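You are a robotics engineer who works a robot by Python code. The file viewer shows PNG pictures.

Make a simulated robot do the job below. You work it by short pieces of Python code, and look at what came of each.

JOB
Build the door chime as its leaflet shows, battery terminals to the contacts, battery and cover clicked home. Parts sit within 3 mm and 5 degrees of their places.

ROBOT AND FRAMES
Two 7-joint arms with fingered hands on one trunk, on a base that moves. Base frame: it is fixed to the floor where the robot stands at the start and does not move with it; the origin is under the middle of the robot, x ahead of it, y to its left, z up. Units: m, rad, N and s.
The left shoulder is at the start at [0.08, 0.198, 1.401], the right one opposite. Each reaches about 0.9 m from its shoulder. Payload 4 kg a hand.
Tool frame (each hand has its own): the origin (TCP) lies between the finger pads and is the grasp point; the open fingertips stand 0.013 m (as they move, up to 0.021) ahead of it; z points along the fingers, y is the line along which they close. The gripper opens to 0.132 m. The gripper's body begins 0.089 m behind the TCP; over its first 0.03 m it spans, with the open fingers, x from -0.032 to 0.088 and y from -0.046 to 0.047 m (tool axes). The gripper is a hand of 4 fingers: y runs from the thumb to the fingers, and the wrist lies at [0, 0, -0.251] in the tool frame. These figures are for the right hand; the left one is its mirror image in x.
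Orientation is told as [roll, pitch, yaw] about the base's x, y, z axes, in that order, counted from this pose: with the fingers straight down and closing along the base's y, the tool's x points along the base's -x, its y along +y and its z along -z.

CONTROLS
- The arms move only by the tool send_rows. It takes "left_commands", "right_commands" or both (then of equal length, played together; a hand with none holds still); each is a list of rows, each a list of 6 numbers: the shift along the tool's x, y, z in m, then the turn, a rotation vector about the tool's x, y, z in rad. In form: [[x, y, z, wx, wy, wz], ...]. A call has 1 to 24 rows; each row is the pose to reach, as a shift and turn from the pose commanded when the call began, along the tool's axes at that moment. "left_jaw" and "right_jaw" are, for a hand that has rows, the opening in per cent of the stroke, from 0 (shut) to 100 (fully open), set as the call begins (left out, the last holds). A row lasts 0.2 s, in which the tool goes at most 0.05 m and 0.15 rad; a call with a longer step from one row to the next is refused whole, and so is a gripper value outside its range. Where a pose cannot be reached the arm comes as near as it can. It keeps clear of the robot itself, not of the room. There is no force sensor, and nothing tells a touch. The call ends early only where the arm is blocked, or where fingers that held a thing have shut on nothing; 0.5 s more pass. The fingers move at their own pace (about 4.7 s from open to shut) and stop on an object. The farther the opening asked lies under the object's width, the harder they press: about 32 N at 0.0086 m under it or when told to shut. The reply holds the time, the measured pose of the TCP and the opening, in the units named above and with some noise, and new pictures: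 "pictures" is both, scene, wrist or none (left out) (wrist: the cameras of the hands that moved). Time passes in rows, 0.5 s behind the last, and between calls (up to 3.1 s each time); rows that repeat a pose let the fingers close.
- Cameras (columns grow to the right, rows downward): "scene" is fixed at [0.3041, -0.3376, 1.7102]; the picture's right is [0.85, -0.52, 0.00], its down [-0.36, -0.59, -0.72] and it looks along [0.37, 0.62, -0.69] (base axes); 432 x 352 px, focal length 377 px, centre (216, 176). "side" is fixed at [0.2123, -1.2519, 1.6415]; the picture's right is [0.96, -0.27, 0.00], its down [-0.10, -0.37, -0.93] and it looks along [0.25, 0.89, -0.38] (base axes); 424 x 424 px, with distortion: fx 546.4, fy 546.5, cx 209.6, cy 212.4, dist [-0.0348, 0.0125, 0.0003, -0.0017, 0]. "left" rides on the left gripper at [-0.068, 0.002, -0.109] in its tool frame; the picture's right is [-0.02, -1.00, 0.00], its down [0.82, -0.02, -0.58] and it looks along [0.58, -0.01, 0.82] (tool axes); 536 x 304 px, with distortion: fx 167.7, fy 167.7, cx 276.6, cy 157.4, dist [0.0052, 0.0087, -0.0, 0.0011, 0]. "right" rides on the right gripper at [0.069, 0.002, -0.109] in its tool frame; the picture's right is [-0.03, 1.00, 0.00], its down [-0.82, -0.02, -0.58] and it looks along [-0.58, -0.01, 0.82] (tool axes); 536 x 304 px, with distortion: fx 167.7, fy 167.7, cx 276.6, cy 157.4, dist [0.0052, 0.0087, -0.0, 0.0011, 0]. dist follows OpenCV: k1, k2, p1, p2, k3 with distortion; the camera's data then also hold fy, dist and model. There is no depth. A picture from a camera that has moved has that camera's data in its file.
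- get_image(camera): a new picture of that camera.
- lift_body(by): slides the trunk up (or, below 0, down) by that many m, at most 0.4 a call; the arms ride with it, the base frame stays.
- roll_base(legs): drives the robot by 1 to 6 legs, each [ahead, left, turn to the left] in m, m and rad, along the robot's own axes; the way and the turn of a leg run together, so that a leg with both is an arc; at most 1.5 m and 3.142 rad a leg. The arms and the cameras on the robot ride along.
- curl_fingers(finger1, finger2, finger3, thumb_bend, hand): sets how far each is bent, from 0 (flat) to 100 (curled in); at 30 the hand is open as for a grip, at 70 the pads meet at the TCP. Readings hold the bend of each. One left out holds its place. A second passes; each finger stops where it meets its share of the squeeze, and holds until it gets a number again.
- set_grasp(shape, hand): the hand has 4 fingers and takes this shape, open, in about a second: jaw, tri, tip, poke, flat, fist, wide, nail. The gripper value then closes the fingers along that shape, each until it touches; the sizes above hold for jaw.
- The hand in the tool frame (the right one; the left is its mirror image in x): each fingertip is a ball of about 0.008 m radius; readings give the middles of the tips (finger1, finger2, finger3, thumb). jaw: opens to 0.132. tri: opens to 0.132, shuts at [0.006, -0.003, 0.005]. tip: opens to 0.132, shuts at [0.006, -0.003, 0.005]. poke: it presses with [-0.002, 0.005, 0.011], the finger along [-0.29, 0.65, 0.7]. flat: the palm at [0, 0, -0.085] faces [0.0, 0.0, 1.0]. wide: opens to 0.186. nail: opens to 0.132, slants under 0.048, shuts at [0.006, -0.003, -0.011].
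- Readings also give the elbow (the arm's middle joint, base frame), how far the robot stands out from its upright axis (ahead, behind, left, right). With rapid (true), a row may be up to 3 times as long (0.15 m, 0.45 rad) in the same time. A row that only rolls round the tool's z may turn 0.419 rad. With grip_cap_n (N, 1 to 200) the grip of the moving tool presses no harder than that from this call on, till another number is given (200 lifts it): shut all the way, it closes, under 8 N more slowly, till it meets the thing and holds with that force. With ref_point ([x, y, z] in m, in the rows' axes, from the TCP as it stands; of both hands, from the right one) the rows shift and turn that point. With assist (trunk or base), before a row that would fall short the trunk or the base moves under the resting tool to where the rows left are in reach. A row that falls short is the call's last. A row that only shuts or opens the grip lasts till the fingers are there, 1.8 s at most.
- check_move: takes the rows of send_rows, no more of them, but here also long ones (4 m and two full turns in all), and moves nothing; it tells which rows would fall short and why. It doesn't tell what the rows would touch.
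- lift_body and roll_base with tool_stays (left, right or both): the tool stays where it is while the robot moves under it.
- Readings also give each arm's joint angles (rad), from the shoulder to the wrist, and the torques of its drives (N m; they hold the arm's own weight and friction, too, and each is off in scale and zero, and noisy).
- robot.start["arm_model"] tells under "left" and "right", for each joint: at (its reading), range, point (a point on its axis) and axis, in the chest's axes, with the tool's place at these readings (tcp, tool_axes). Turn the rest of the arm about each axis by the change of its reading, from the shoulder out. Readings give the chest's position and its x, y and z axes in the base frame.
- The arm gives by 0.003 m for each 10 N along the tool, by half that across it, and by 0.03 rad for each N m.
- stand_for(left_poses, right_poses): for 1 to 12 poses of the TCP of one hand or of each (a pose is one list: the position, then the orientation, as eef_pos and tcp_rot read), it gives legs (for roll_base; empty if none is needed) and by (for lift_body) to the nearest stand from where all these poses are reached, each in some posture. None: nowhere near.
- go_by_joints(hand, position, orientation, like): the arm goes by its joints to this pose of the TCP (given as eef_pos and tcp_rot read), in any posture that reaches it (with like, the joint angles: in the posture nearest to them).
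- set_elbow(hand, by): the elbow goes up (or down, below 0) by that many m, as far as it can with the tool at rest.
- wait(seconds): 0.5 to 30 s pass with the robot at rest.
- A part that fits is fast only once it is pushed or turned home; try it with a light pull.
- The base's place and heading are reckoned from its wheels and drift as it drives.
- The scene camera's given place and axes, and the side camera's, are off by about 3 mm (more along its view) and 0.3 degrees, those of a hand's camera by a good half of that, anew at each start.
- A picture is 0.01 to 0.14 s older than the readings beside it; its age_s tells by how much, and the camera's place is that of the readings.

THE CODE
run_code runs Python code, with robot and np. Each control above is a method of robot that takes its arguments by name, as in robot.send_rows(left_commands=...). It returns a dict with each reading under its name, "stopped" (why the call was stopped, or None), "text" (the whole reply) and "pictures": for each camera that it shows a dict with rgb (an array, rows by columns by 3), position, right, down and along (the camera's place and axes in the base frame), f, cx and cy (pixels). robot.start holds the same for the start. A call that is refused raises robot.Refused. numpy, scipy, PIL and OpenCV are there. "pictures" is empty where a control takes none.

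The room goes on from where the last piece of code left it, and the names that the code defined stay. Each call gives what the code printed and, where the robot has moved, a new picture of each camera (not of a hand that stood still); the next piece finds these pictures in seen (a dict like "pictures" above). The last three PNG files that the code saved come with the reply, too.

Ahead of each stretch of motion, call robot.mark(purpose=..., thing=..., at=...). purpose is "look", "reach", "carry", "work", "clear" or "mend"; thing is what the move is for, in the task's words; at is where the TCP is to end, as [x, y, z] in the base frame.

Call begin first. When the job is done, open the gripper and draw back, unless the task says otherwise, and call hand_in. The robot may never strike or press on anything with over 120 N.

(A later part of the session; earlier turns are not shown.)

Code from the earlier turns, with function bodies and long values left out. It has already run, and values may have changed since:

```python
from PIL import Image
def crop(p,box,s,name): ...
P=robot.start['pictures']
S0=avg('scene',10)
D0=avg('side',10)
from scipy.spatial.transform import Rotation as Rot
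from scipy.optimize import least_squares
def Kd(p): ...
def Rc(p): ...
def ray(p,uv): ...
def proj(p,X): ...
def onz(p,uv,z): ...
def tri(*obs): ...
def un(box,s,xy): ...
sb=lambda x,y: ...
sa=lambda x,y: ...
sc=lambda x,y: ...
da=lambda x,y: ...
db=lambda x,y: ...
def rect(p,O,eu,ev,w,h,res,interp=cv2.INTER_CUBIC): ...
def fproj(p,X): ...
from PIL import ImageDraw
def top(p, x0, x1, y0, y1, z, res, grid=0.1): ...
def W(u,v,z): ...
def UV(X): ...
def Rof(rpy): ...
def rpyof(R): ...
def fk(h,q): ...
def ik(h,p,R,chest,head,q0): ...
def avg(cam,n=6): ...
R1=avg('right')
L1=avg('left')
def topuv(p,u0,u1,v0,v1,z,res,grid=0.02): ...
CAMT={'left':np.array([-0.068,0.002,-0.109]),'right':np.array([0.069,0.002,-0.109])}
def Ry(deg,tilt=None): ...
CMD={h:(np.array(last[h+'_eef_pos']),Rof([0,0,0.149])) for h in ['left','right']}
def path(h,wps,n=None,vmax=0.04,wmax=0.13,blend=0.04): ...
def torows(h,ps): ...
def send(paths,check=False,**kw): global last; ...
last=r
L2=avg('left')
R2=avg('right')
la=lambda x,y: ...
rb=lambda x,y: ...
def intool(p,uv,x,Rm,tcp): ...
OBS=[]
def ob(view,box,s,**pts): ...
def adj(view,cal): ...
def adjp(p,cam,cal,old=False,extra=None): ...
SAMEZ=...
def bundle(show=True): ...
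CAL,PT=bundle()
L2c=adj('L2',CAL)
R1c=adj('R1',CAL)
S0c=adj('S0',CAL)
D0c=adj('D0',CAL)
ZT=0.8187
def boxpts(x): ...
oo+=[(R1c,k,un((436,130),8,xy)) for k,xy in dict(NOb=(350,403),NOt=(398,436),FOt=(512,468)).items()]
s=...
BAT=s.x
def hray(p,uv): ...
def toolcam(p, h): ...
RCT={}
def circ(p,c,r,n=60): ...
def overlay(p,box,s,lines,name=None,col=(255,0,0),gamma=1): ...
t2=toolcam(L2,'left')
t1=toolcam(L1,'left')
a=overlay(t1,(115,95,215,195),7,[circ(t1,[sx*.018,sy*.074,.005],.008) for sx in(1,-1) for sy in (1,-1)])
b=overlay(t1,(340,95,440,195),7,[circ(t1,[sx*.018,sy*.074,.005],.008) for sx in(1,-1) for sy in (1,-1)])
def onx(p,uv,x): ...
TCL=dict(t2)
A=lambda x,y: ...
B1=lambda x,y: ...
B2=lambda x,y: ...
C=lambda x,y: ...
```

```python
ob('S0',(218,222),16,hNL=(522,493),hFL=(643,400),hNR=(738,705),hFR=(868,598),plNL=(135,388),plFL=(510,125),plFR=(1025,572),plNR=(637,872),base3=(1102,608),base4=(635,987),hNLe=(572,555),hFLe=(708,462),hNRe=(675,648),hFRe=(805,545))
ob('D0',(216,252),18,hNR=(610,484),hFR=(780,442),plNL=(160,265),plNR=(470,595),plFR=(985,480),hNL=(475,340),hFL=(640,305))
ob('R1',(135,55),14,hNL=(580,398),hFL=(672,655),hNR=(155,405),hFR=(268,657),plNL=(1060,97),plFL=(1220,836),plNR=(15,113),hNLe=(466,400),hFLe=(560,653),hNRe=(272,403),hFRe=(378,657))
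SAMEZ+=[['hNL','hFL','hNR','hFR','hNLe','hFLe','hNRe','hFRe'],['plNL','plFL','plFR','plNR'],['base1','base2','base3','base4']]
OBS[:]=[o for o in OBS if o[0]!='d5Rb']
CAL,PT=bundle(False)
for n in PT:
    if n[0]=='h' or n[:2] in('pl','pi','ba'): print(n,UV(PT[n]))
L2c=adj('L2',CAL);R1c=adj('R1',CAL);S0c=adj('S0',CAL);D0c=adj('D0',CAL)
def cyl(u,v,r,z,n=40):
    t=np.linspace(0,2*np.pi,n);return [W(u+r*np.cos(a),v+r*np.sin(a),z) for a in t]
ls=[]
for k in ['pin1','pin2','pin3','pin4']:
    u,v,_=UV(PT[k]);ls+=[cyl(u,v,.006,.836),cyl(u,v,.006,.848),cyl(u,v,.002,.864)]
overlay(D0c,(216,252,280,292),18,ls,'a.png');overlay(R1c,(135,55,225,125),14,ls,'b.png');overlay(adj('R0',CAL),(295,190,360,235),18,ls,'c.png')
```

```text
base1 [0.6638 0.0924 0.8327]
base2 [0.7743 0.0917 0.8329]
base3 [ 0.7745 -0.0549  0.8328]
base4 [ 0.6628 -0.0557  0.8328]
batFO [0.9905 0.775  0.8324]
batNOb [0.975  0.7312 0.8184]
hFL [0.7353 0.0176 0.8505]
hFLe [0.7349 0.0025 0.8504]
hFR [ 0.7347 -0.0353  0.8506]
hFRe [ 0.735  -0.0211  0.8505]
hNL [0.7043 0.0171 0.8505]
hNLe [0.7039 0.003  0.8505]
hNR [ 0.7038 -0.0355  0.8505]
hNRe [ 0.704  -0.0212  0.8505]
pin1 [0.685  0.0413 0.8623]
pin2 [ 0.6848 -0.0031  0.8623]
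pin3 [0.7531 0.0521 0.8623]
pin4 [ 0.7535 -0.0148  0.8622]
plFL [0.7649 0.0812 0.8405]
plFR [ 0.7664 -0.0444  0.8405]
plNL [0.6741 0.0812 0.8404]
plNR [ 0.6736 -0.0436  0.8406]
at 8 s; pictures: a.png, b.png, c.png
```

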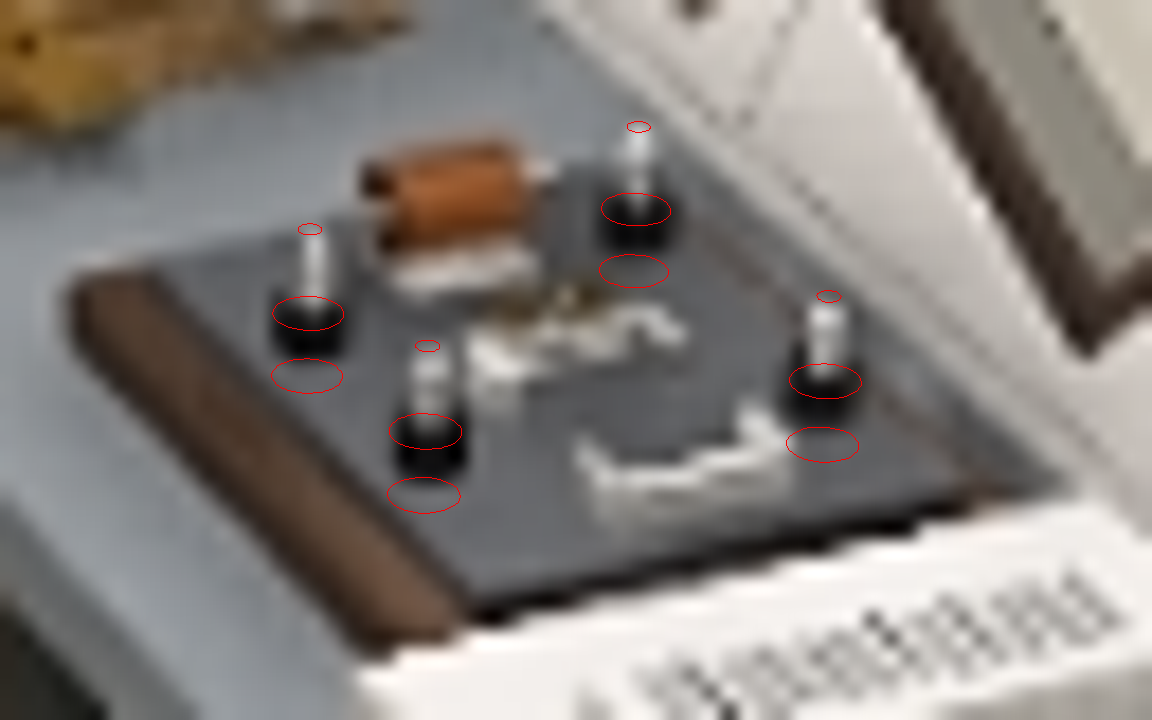

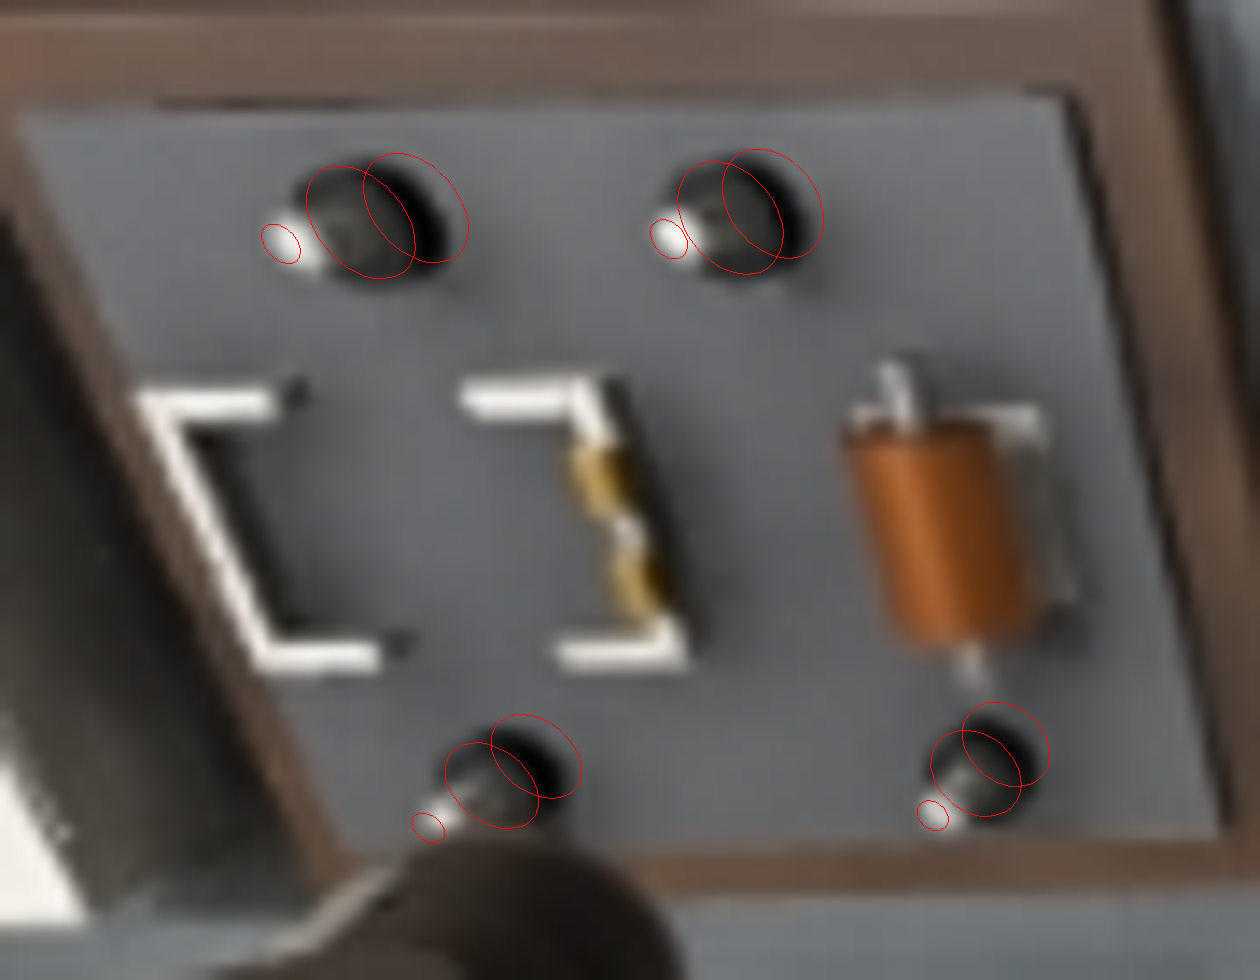

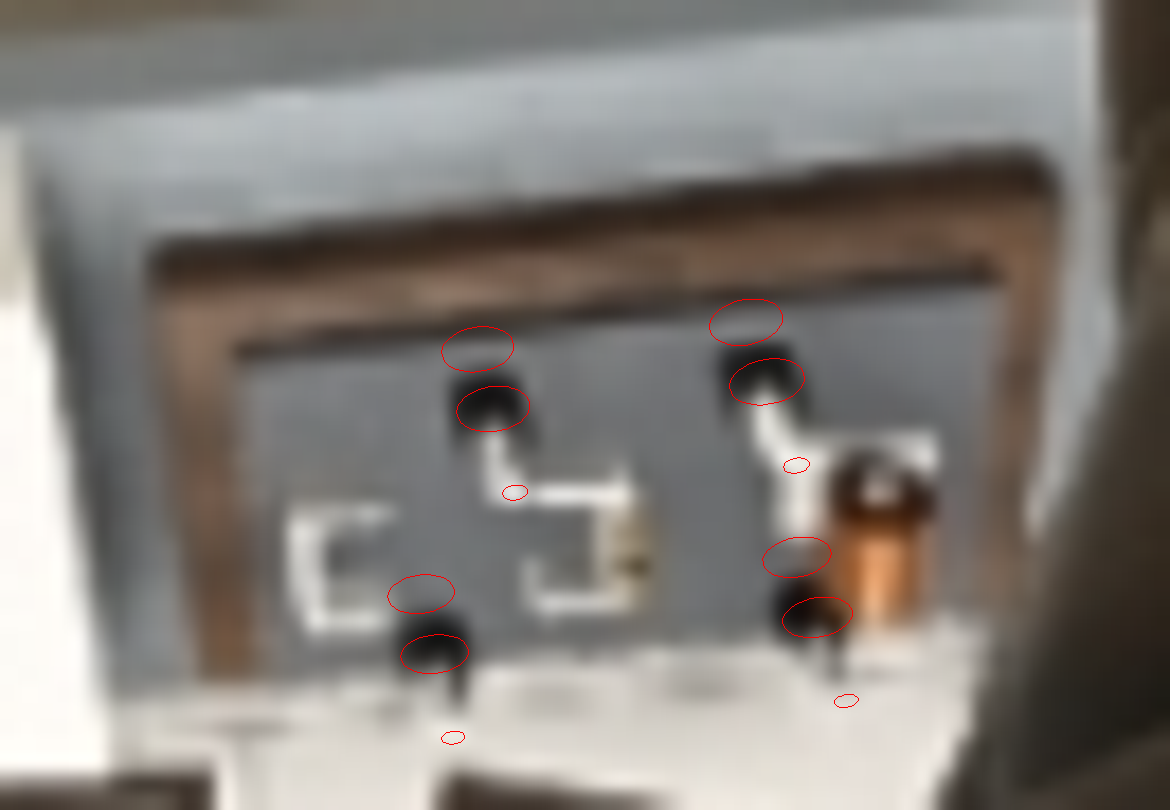

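```python
TC={'left':TCL,'right':toolcam(R1,'right')}
def toolpose(p,h):
    q=adjp(p,h,CAL);R=Rc(q)@Rc(TC[h]).T;return q['position']-R@TC[h]['position'],R
def rep(p,h,Rw=None):
    t,R=toolpose(p,h);Rw=CMD[h][1] if Rw is None else Rw
    print('true tcp',UV(t),'minus cmd',UV(t-CMD[h][0]),'rot(uvz) deg',np.degrees(UV(Rot.from_matrix(R@Rw.T).as_rotvec())).round(2));return t,R
rep(L2,'left')
robot.mark(purpose='reach',thing='battery',at=list(W(0.9655,0.7545,0.836)))
r=send({'left':path('left',[(W(0.9665,0.755,0.925),None),(W(0.9665,0.755,0.908),None)],vmax=0.025,blend=0.015)},left_jaw=45)
L3=avg('left');t,R=rep(L3,'left');L3c=adjp(L3,'left',CAL)
def boxl(b): return [[b[k] for k in ['FOt','FIt','NIt','NOt','FOt']],[b[k] for k in ['NIt','NIb','NOb','NOt']]]
DIV=[[W(.944,v,.885),W(.85,v,.885)] for v in (.7173,.7233,.785,.791)]+[[W(.9085,v,.885),W(.85,v,.885)] for v in (.751,.757)]
overlay(L3c,(200,70,380,200),7,DIV+boxl(boxpts(BAT)),'a.png')
crop(L3,(240,85,310,145),16,'b.png')
R3=avg('right');crop(R3,(436,130,536,260),8,'c.png')
```

```text
true tcp [0.9228 0.7038 0.9636] minus cmd [-0.0022 -0.0012 -0.0014] rot(uvz) deg [0.07 0.13 0.16]
left cmd [0.9665 0.755  0.908 ] meas [0.9644 0.7543 0.9088] bycam [0.9639 0.7537 0.908 ] rot err [-0.     0.001  0.001] w 0.0592
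  q [0.604, 0.932, 0.007, 0.534, 0.55, -1.775, -0.054] tq [0.92, 20.14, 11.83, 5.91, 0.0, -0.08, 0.07] bend [52.0, 52.0, 52.0, 52.0] 
  tips [[-0.0182, 0.0382, 0.0041], [0.0178, 0.038, 0.0052], [0.0172, -0.0381, 0.0051], [-0.0179, -0.0371, 0.0051]]
stopped None clock 10.2 chest [0.362, 0.2763, 1.3973]
["left joints allow a turn about the tool's z of: [2.793, -3.142]"]
true tcp [0.9635 0.7528 0.9073] minus cmd [-0.003  -0.0022 -0.0007] rot(uvz) deg [0.01 0.17 0.24]
at 10 s; pictures: scene, left, side, a.png, b.png, c.png
```

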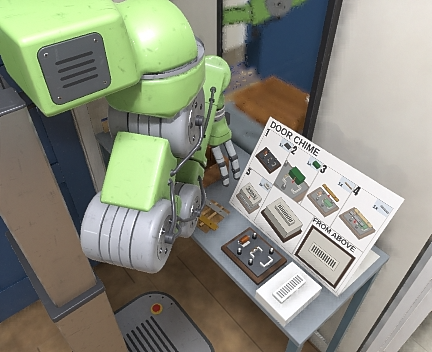

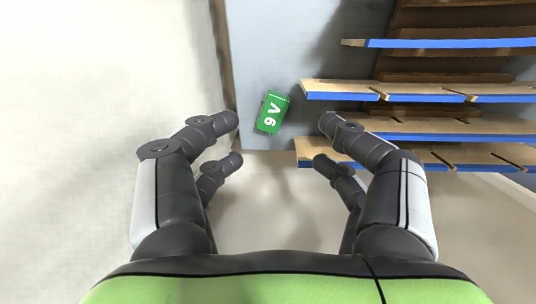

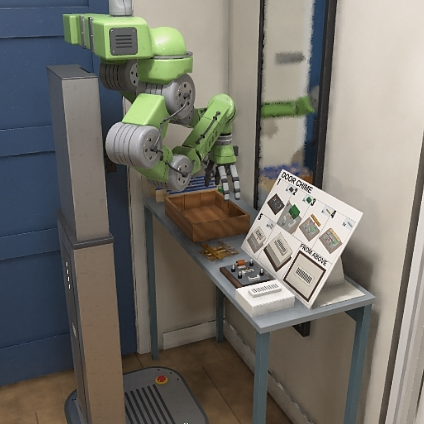

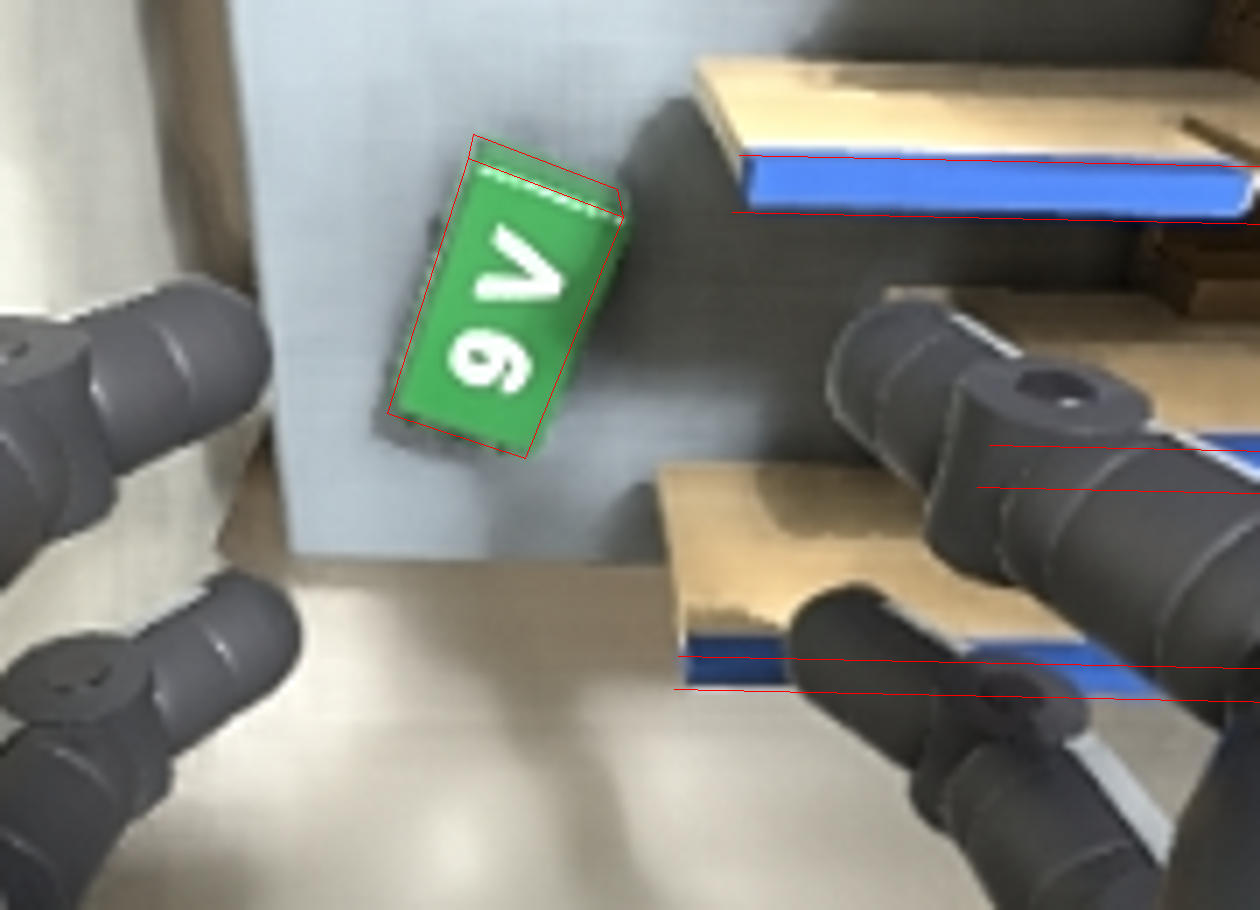

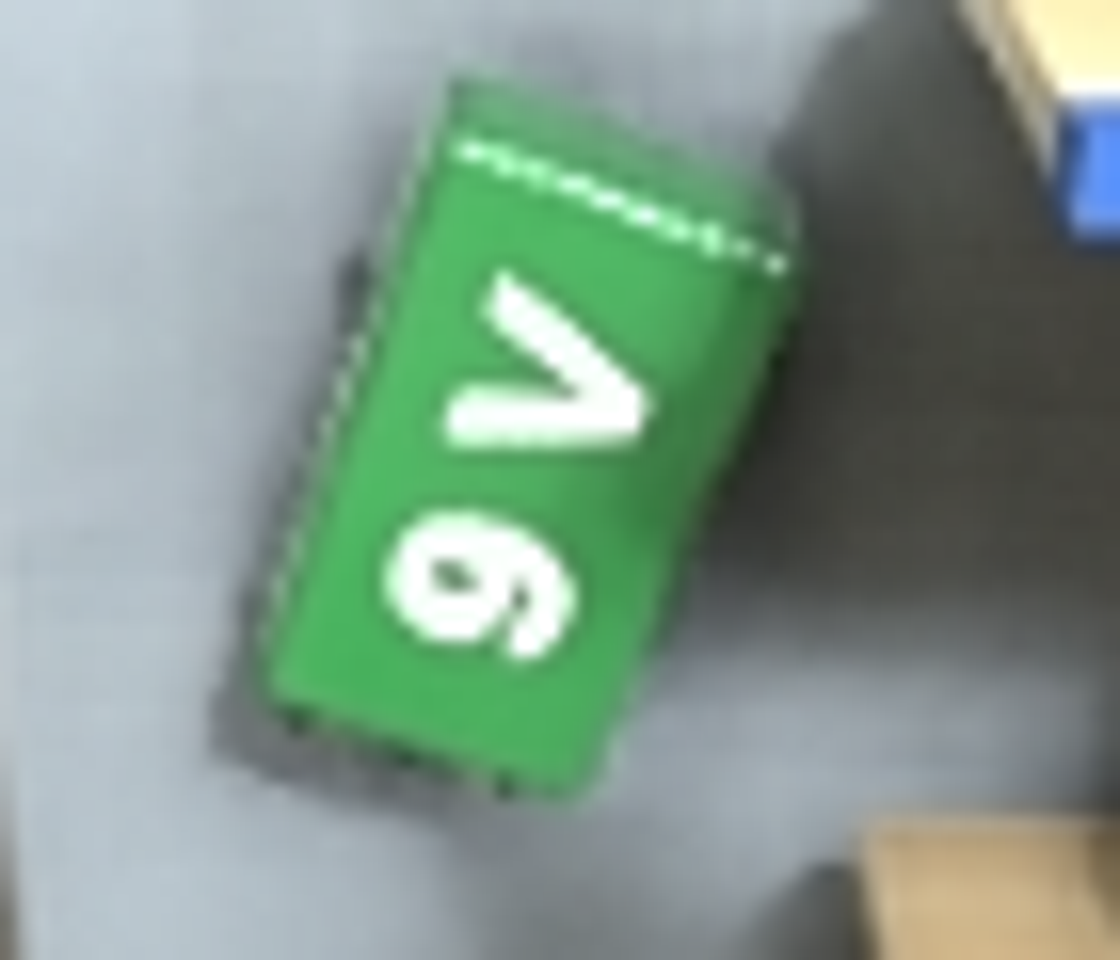

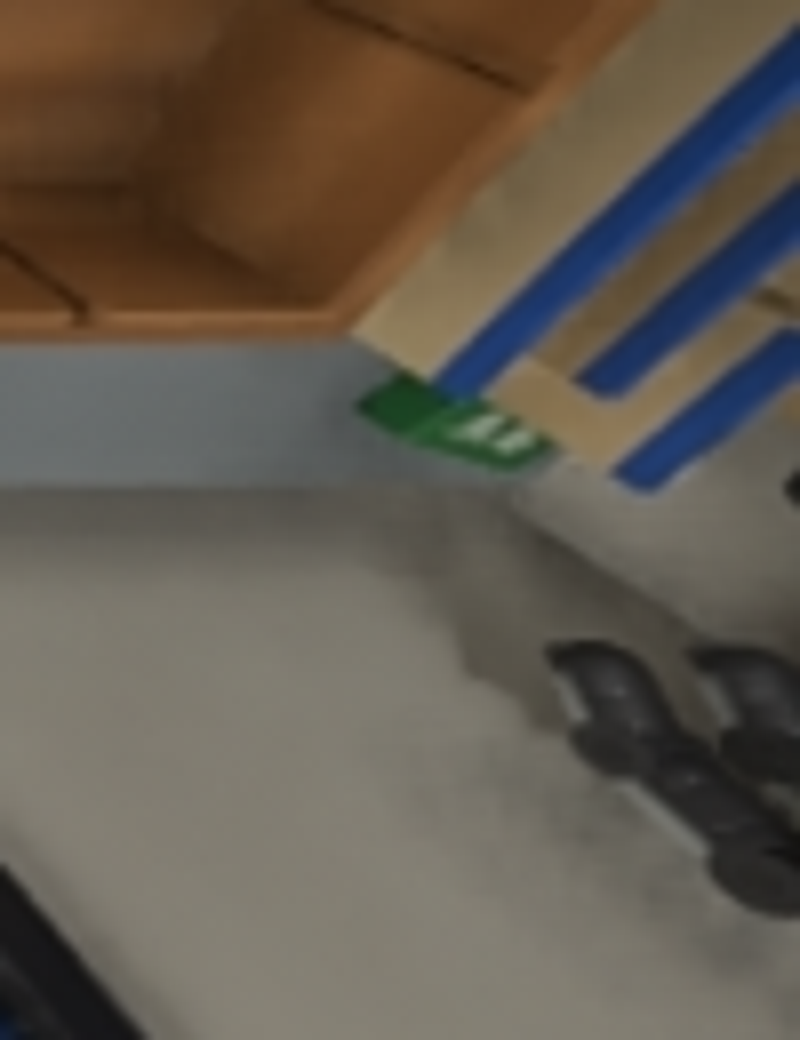

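```python
oo=[(L2c,k,un((220,100),18,xy)) for k,xy in dict(NOb=(425,228),NIb=(690,330),NIt=(674,405),FIt=(552,824),FOt=(277,738)).items()]
oo+=[(R1c,k,un((436,130),8,xy)) for k,xy in dict(NOb=(350,403),NOt=(398,436),FOt=(512,468)).items()]
oo+=[(L3c,k,un((240,85),16,xy)) for k,xy in dict(NOb=(447,62),NIb=(792,188),NIt=(812,270),NOt=(430,135),FIt=(580,810),FOt=(246,695)).items()]
s=least_squares(lambda x:np.concatenate([fproj(p,boxpts(x)[k])[0]-uv for p,k,uv in oo]),[.97,.755,.3,.046,.026,.017],x_scale='jac')
print(s.x,np.degrees(s.x[2]),s.fun);BAT=s.x
for k,v in boxpts(BAT).items(): print(k,UV(v))
for xy in [(745,207),(1240,218),(750,153),(685,683),(1130,694)]: print(UV(onz(L3c,un((200,70),7,xy),0.885)))
send({'left':path('left',[(W(0.9685,0.7555,0.837),None)],vmax=0.016)},check=True)
print(ik('left',W(0.9685,0.7555,0.837),Ry(-90),np.array(last['chest position']),0.15,np.array(last['left_joint angles']))[:2])
```

```text
[0.9701 0.7559 0.3276 0.0435 0.0258 0.016 ] 18.7677560709862 [-0.1889  0.0936  0.9979 -0.099   0.9935 -0.1633  0.2173 -0.2456  0.0443 -0.199   0.196   0.3355  0.6599  0.4784  0.0746  0.2719 -0.1907  0.1697
 -0.454   0.5153 -0.7953 -0.3634  0.2149 -0.6313 -0.2921 -0.1119  0.08    0.3122]
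FOt [0.9894 0.7724 0.8347]
FOb [0.9894 0.7724 0.8187]
FIt [0.9649 0.7807 0.8347]
FIb [0.9649 0.7807 0.8187]
NOt [0.9754 0.7312 0.8347]
NOb [0.9754 0.7312 0.8187]
NIt [0.9509 0.7395 0.8347]
NIb [0.9509 0.7395 0.8187]
[0.9427 0.7227 0.885 ]
[0.8879 0.7226 0.885 ]
[0.9429 0.717  0.885 ]
[0.9426 0.7897 0.885 ]
[0.8784 0.7901 0.885 ]
{'left': 7} left hand would fall short: row 3, 4, 5, 6, 7 (row 3: the arm is stretched; short by 0.007 m and 0.0 rad; the last pose is in reach with the trunk moved by -0.1 m; with assist the robot looks for a place from which the rows are in reach)
left fingertips at the last pose, as now bent (base frame): [[0.885, 0.877, 0.833], [0.88, 0.912, 0.833], [0.805, 0.901, 0.833], [0.811, 0.866, 0.833]]
(array([ 0.602 ,  1.0796, -0.2111,  0.3294,  0.3778, -1.3416, -0.2259]), np.float64(0.011630564743388295))
at 10 s; pictures: scene, side
```

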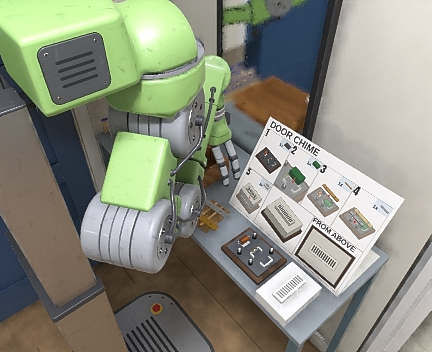

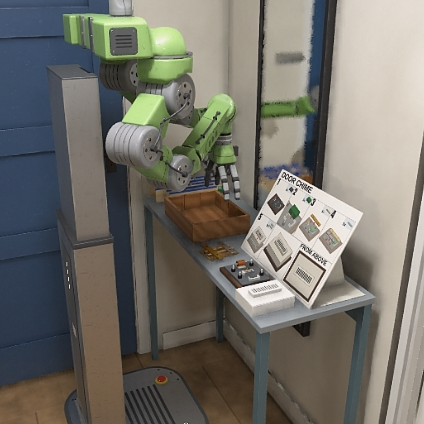

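```python
def lift(by,**kw):
    global last
    r=robot.lift_body(by=by,**kw);last=r
    for h in CMD:
        if kw.get('tool_stays') not in (h,'both'): CMD[h]=(CMD[h][0]+[0,0,by],CMD[h][1])
    print('lift',r['stopped'],r['chest position'],UV(r['left_eef_pos']),UV(r['right_eef_pos']),r['left_joint torques'],r['clock']);return r
r=send({'left':path('left',[(W(0.9668,0.755,0.902),Ry(-91.75))],n=1)})
p=robot.get_image(camera='left')['pictures']['left'];t,R=rep(p,'left')
if abs(UV(t)[1]-0.7527)<0.001 and abs(UV(t)[0]-0.964)<0.0015:
    lift(float(0.8362-t[2]))
L4=avg('left');t,R=rep(L4,'left');L4c=adjp(L4,'left',CAL)
overlay(L4c,(190,50,450,240),5,DIV+boxl(boxpts(BAT)),'a.png')
```

```text
left cmd [0.9668 0.755  0.902 ] meas [0.9655 0.7541 0.9026] bycam [0.9647 0.7532 0.9015] rot err [ 0.001  0.004 -0.001] w 0.0592
  q [0.602, 0.965, -0.016, 0.476, 0.518, -1.709, -0.113] tq [0.53, 20.08, 11.98, 6.2, 0.06, 0.0, -0.03] bend [52.0, 52.0, 52.0, 52.0] 
  tips [[-0.0182, 0.0382, 0.0041], [0.0178, 0.038, 0.0052], [0.0172, -0.0381, 0.0051], [-0.0179, -0.0371, 0.0051]]
stopped None clock 11.0 chest [0.3626, 0.2769, 1.4001]
["left joints allow a turn about the tool's z of: [2.793, -3.142]"]
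true tcp [0.9646 0.7524 0.9008] minus cmd [-0.0022 -0.0026 -0.0012] rot(uvz) deg [0.11 0.12 0.19]
lift None [0.3618, 0.277, 1.336] [0.9653 0.7559 0.8384] [0.7141 0.1897 0.9896] [0.45, 20.37, 11.58, 5.78, -0.13, 0.06, -0.05] 12.4
true tcp [0.9647 0.7536 0.8376] minus cmd [-0.0021 -0.0014  0.0002] rot(uvz) deg [0.06 0.1  0.11]
at 12 s; pictures: scene, right, left, side, a.png
```

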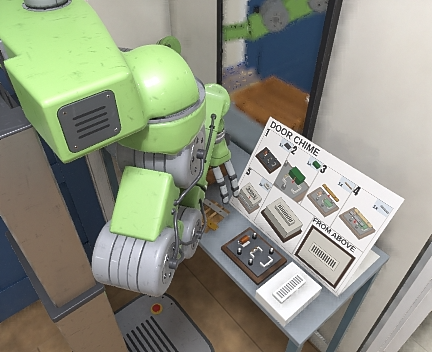

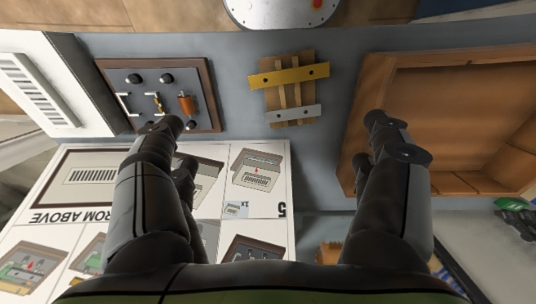

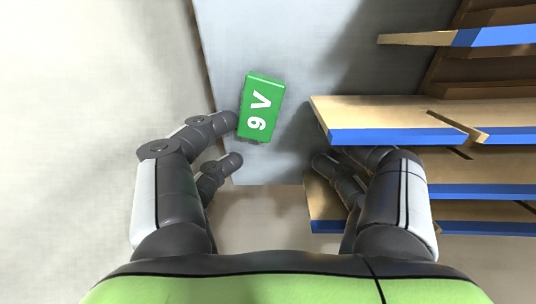

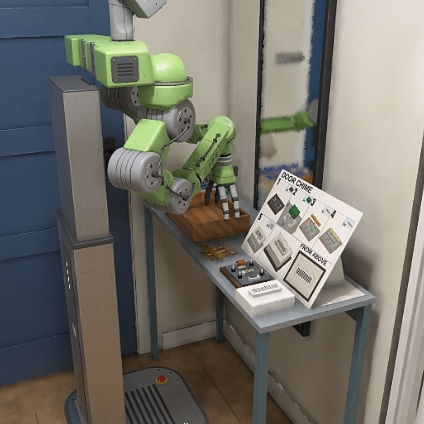

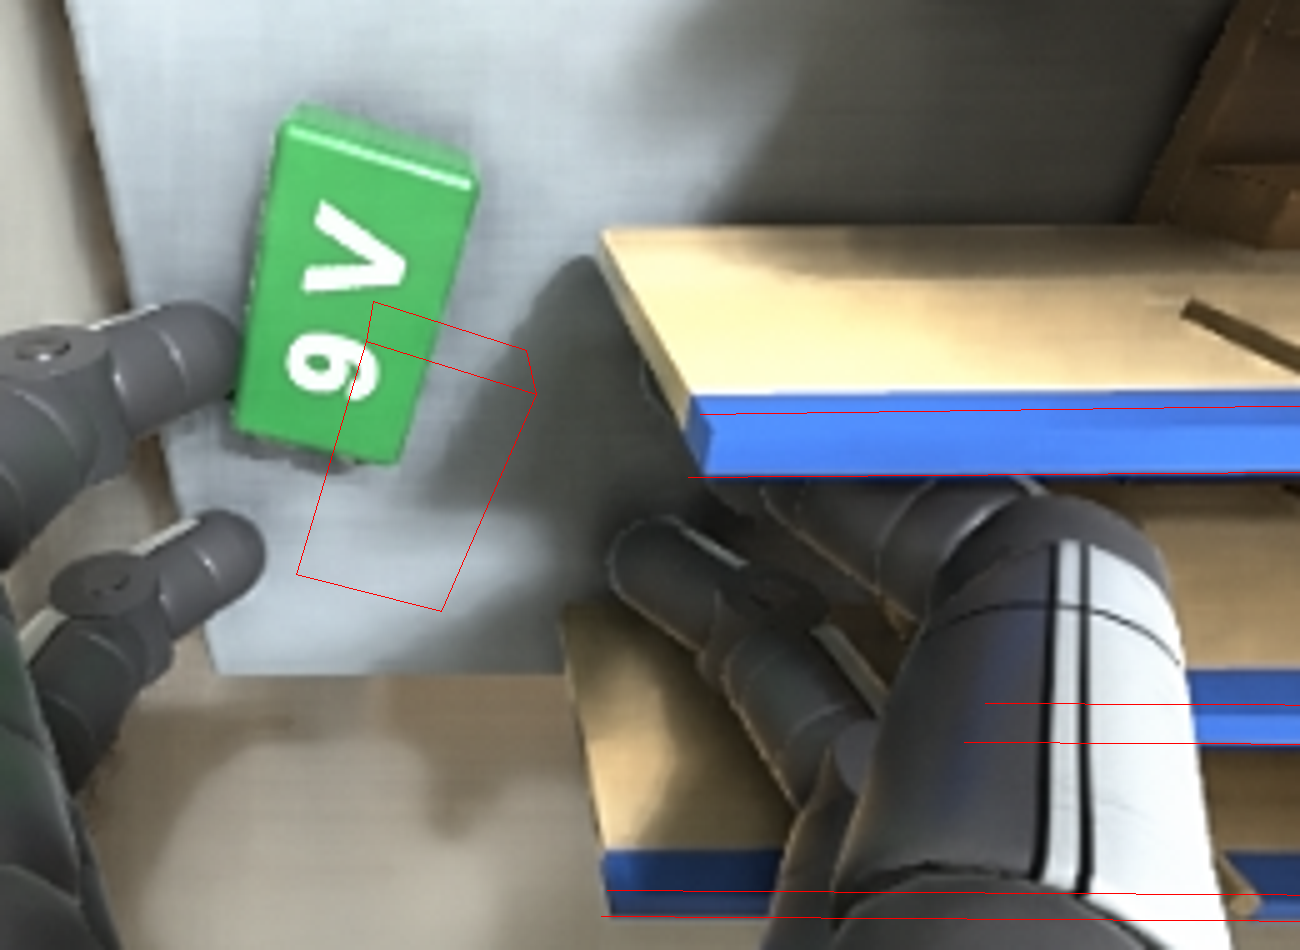

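```python
R4=avg('right');R4c=adjp(R4,'right',CAL)
crop(L4,(225,62,300,152),12,'a.png');crop(R4,(476,180,536,250),14,'b.png')
oo=[(L4c,k,un((190,50),5,xy)) for k,xy in dict(NOb=(297,100),NIb=(474,157),NIt=(483,188),NOt=(277,122),FIt=(399,467),FOt=(230,428)).items()]
s=least_squares(lambda x:np.r_[np.concatenate([fproj(p,boxpts(x)[k])[0]-uv for p,k,uv in oo]),(x[5]-.017)*1000],[.97,.735,.3,.046,.026,.017],x_scale='jac')
print(s.x,np.degrees(s.x[2]),s.fun);BAT2=s.x
for k,v in boxpts(BAT2).items(): print(k,UV(v))
overlay(R4c,(476,180,536,250),14,boxl(boxpts(BAT2)),'b.png')
print(np.abs(seen['left']['rgb']-L4['rgb']).max())
```

```text
[0.978  0.7272 0.2811 0.0423 0.0258 0.0171] 16.10726915379228 [-0.1156  0.2646  0.5028  0.0034 -0.1654 -0.4822  0.0721  0.2751 -0.2002  0.1595 -0.1016 -0.2215  0.1302]
FOt [0.9962 0.744  0.8358]
FOb [0.9962 0.744  0.8187]
FIt [0.9715 0.7511 0.8358]
FIb [0.9715 0.7511 0.8187]
NOt [0.9845 0.7033 0.8358]
NOb [0.9845 0.7033 0.8187]
NIt [0.9597 0.7105 0.8358]
NIb [0.9597 0.7105 0.8187]
57.83333333333334
at 12 s; pictures: a.png, b.png
```

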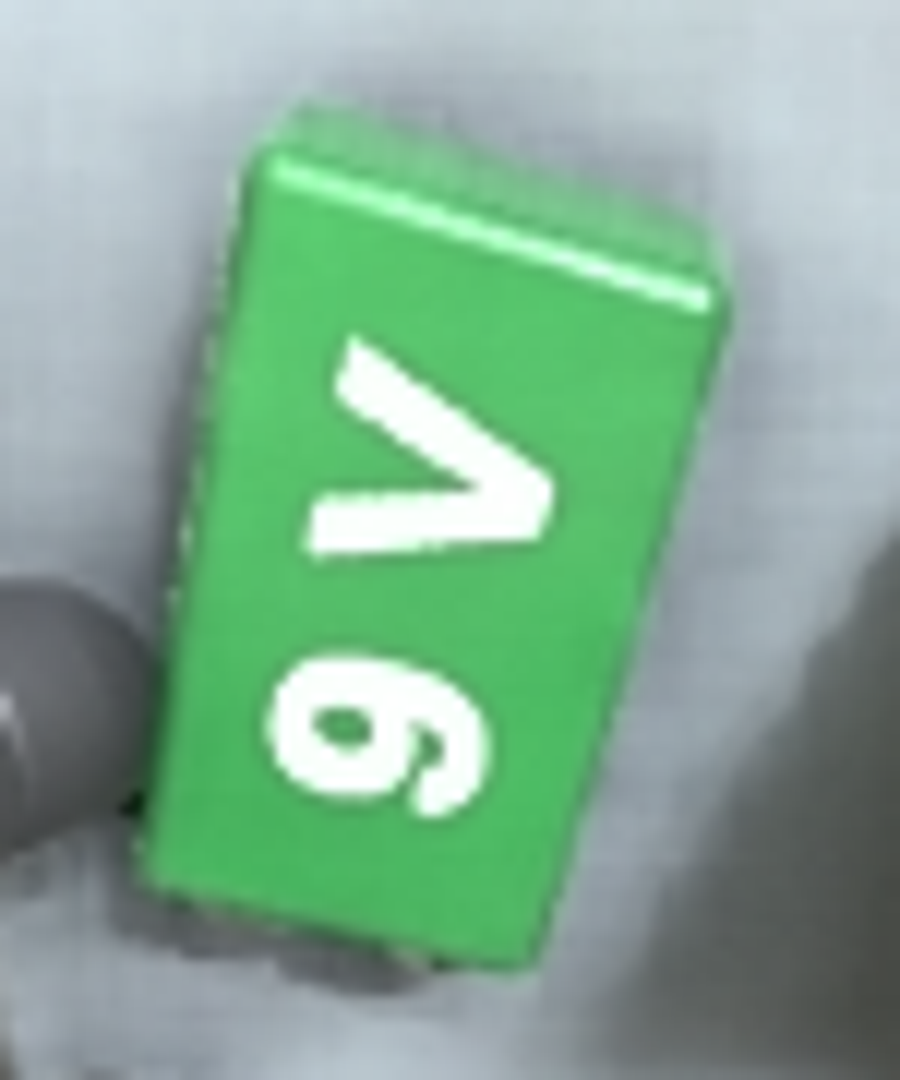

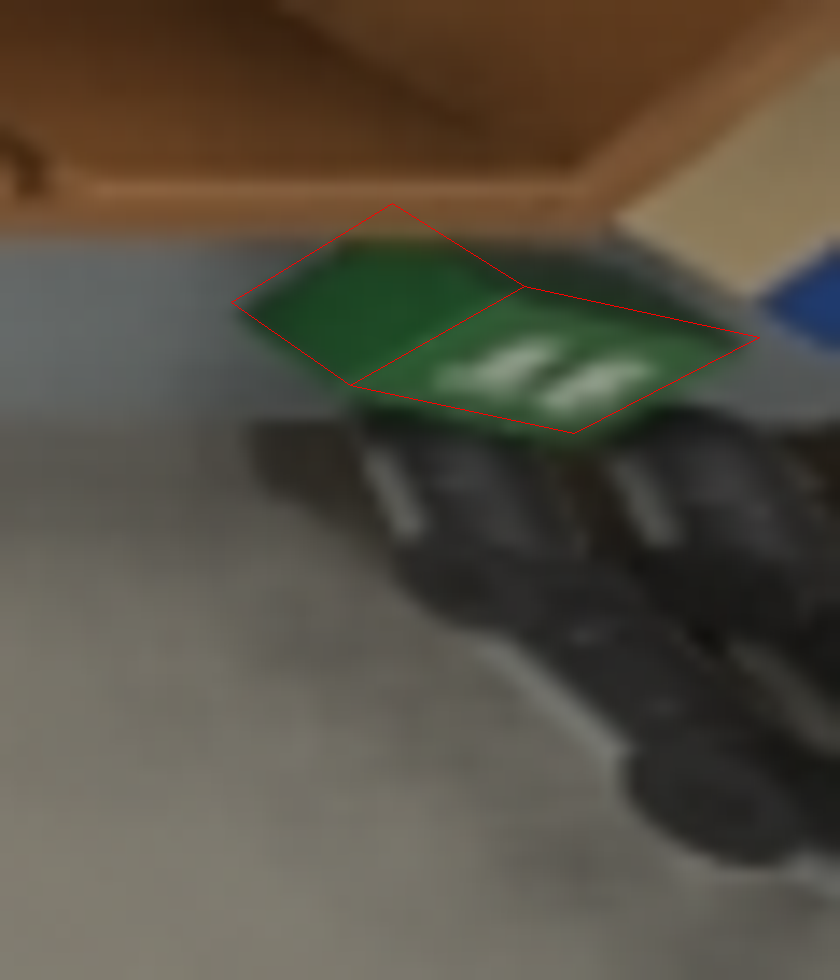

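```python
robot.mark(purpose='mend',thing='battery',at=list(W(0.973,0.7215,0.8365)))
r=send({'left':path('left',[(W(0.9705,0.7545,0.85),None),(W(0.9725,0.7545,0.913),None),(W(0.9752,0.7235,0.913),Ry(-90.3)),(W(0.9752,0.7235,0.903),None)],vmax=0.016,blend=0.008)})
L5=avg('left');t,R=rep(L5,'left');L5c=adjp(L5,'left',CAL)
DIV=[[W(.9428,v,.885),W(.85,v,.885)] for v in (.717,.7227,.784,.7897)]+[[W(.908,v,.885),W(.85,v,.885)] for v in (.7505,.7562,.683,.689)]
overlay(L5c,(200,50,400,200),6,DIV+boxl(boxpts(BAT2)),'a.png')
```

```text
left cmd [0.9752 0.7235 0.903 ] meas [0.9743 0.7222 0.9031] bycam [0.9748 0.7213 0.9028] rot err [0.005 0.001 0.001] w 0.0593
  q [0.546, 0.745, 0.248, 0.71, 0.714, -2.101, 0.166] tq [0.16, 18.69, 12.67, 6.55, -0.07, -0.02, -0.01] bend [52.0, 52.0, 52.0, 52.0] 
  tips [[-0.0182, 0.0382, 0.0041], [0.0178, 0.038, 0.0052], [0.0172, -0.0381, 0.0051], [-0.0179, -0.0371, 0.0051]]
stopped None clock 14.7 chest [0.362, 0.2771, 1.336]
["left joints allow a turn about the tool's z of: [3.142, -2.967]"]
true tcp [0.9745 0.7202 0.9021] minus cmd [-0.0007 -0.0033 -0.0009] rot(uvz) deg [ 0.25 -0.    0.34]
at 15 s; pictures: scene, left, side, a.png
```

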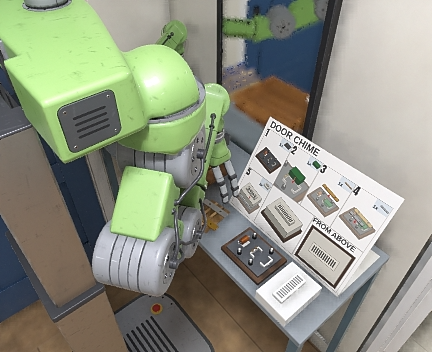

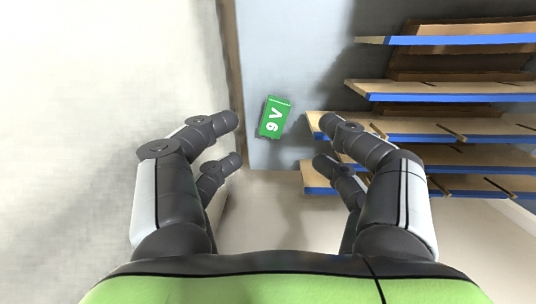

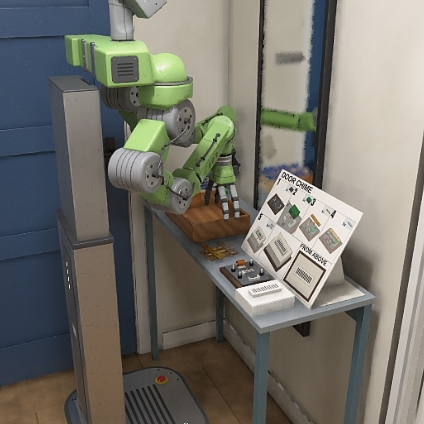

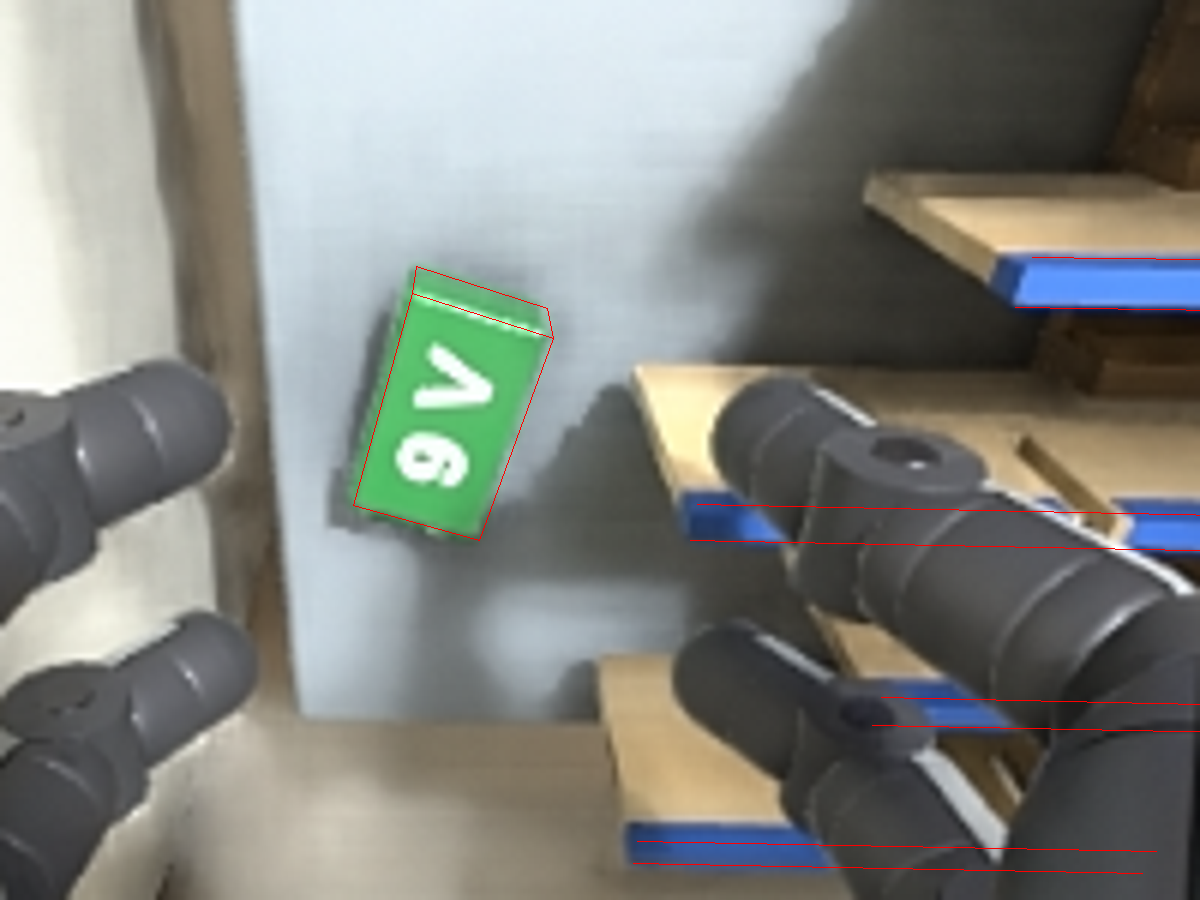

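```python
robot.mark(purpose='reach',thing='battery',at=list(W(0.9735,0.7228,0.8365)))
pl=path('left',[(W(0.975,0.7248,0.837),Ry(-89.3))],vmax=0.016)
send({'left':pl},check=True)
r=send({'left':pl})
L6=avg('left');t,R=rep(L6,'left');L6c=adjp(L6,'left',CAL)
overlay(L6c,(190,50,450,240),5,DIV+boxl(boxpts(BAT2)),'a.png')
```

```text
{'left': 7} every row is in reach
left fingertips at the last pose, as now bent (base frame): [[0.896, 0.848, 0.832], [0.89, 0.884, 0.833], [0.815, 0.872, 0.833], [0.822, 0.836, 0.832]]
left cmd [0.975  0.7248 0.837 ] meas [0.9738 0.723  0.838 ] bycam [0.9732 0.7217 0.8375] rot err [-0.002  0.004  0.   ] w 0.0593
  q [0.552, 0.855, 0.058, 0.576, 0.562, -1.801, 0.024] tq [-0.33, 19.23, 12.34, 6.35, 0.01, -0.08, 0.1] bend [52.0, 52.0, 52.0, 52.0] 
  tips [[-0.0182, 0.0382, 0.0041], [0.0178, 0.038, 0.0052], [0.0172, -0.0381, 0.0051], [-0.0179, -0.0371, 0.0051]]
stopped None clock 16.5 chest [0.3621, 0.277, 1.336]
["left joints allow a turn about the tool's z of: [2.967, -2.967]"]
true tcp [0.9725 0.7209 0.837 ] minus cmd [-0.0025 -0.0039 -0.    ] rot(uvz) deg [0.04 0.34 0.39]
at 17 s; pictures: scene, left, side, a.png
```

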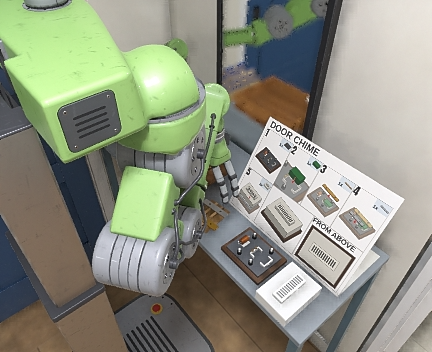

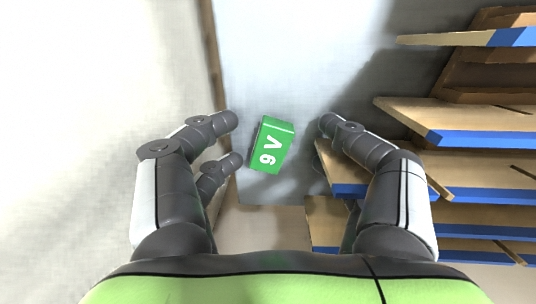

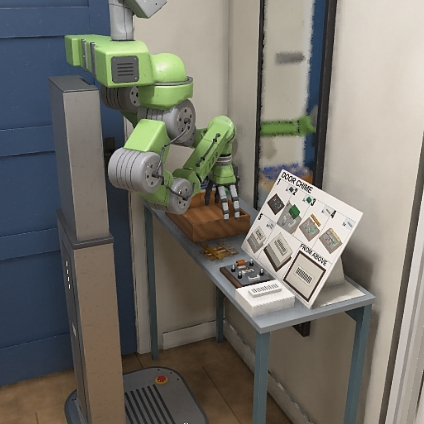

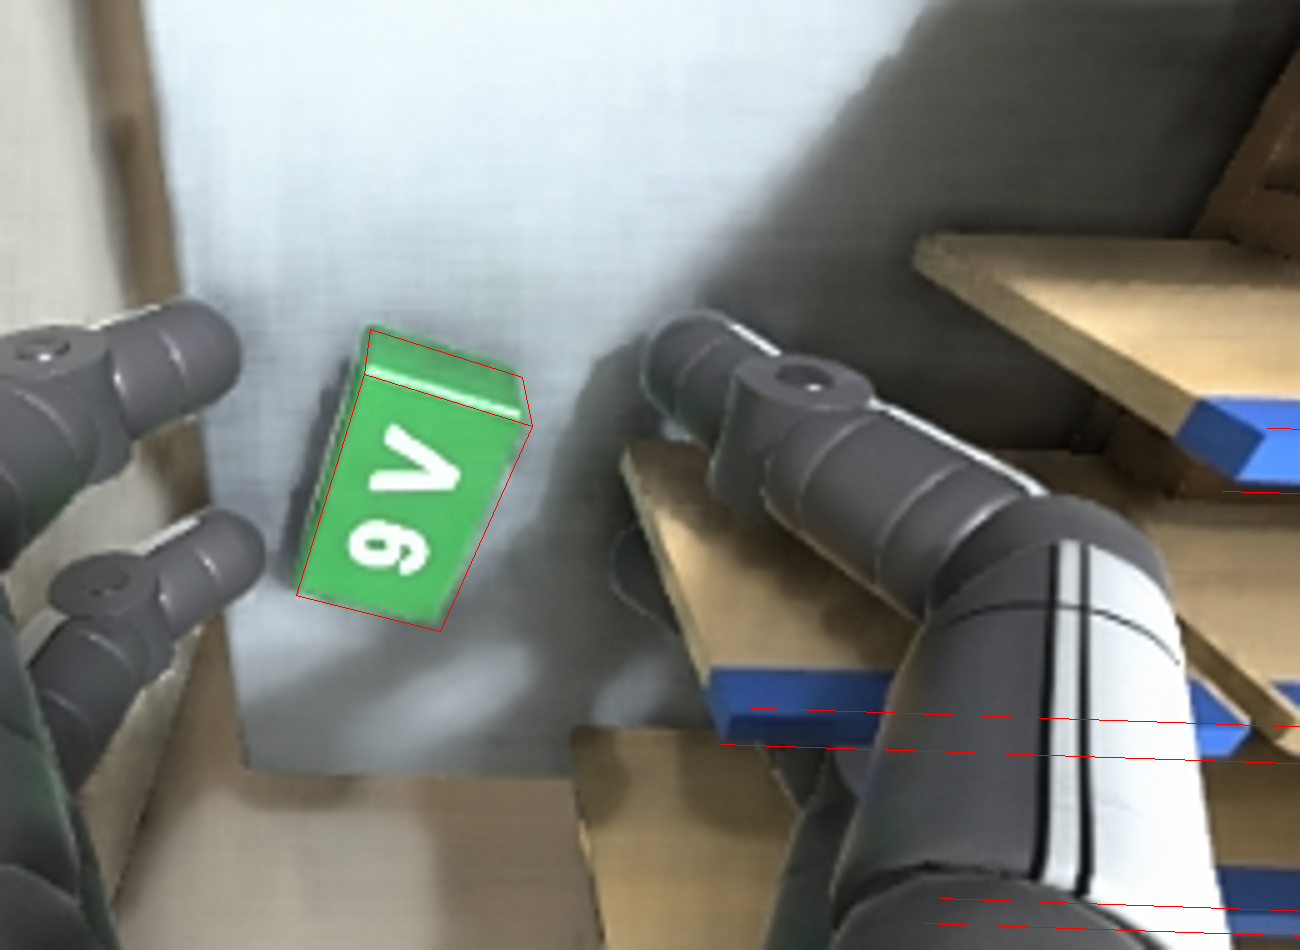

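```python
def rel(h,du=0,dv=0,dz=0): return CMD[h][0]+W(du,dv,dz)
pl=[(rel('left',0.0005,0.0014,0),CMD['left'][1])]*4
r=send({'left':pl},left_jaw=23.5,grip_cap_n=15)
L7=avg('left');t,R=rep(L7,'left');L7c=adjp(L7,'left',CAL)
def tc(p,h):
    q=dict(TC[h]);q['rgb']=p['rgb'];return q
overlay(tc(L7,'left'),(215,90,345,200),9,[circ(TCL,x,.008) for x in r['left_fingertips']]+[[x] for x in r['left_fingertips']],'a.png')
```

```text
left cmd [0.9755 0.7262 0.837 ] meas [0.9731 0.7252 0.8366] bycam [0.9738 0.7252 0.8373] rot err [0.    0.004 0.   ] w 0.0295
  q [0.553, 0.869, 0.047, 0.564, 0.555, -1.789, 0.017] tq [0.15, 20.03, 12.01, 6.02, -0.03, 0.01, 0.03] bend [65.0, 64.0, 64.0, 61.0] 
  tips [[-0.018, 0.0182, 0.0026], [0.0184, 0.0194, 0.004], [0.0182, -0.019, 0.0039], [-0.0175, -0.0201, 0.0037]]
stopped None clock 17.8 chest [0.362, 0.277, 1.336]
["left joints allow a turn about the tool's z of: [2.967, -2.967]"]
true tcp [0.9733 0.7239 0.8364] minus cmd [-0.0022 -0.0023 -0.0006] rot(uvz) deg [-0.07  0.28  0.37]
at 18 s; pictures: scene, left, side, a.png
```

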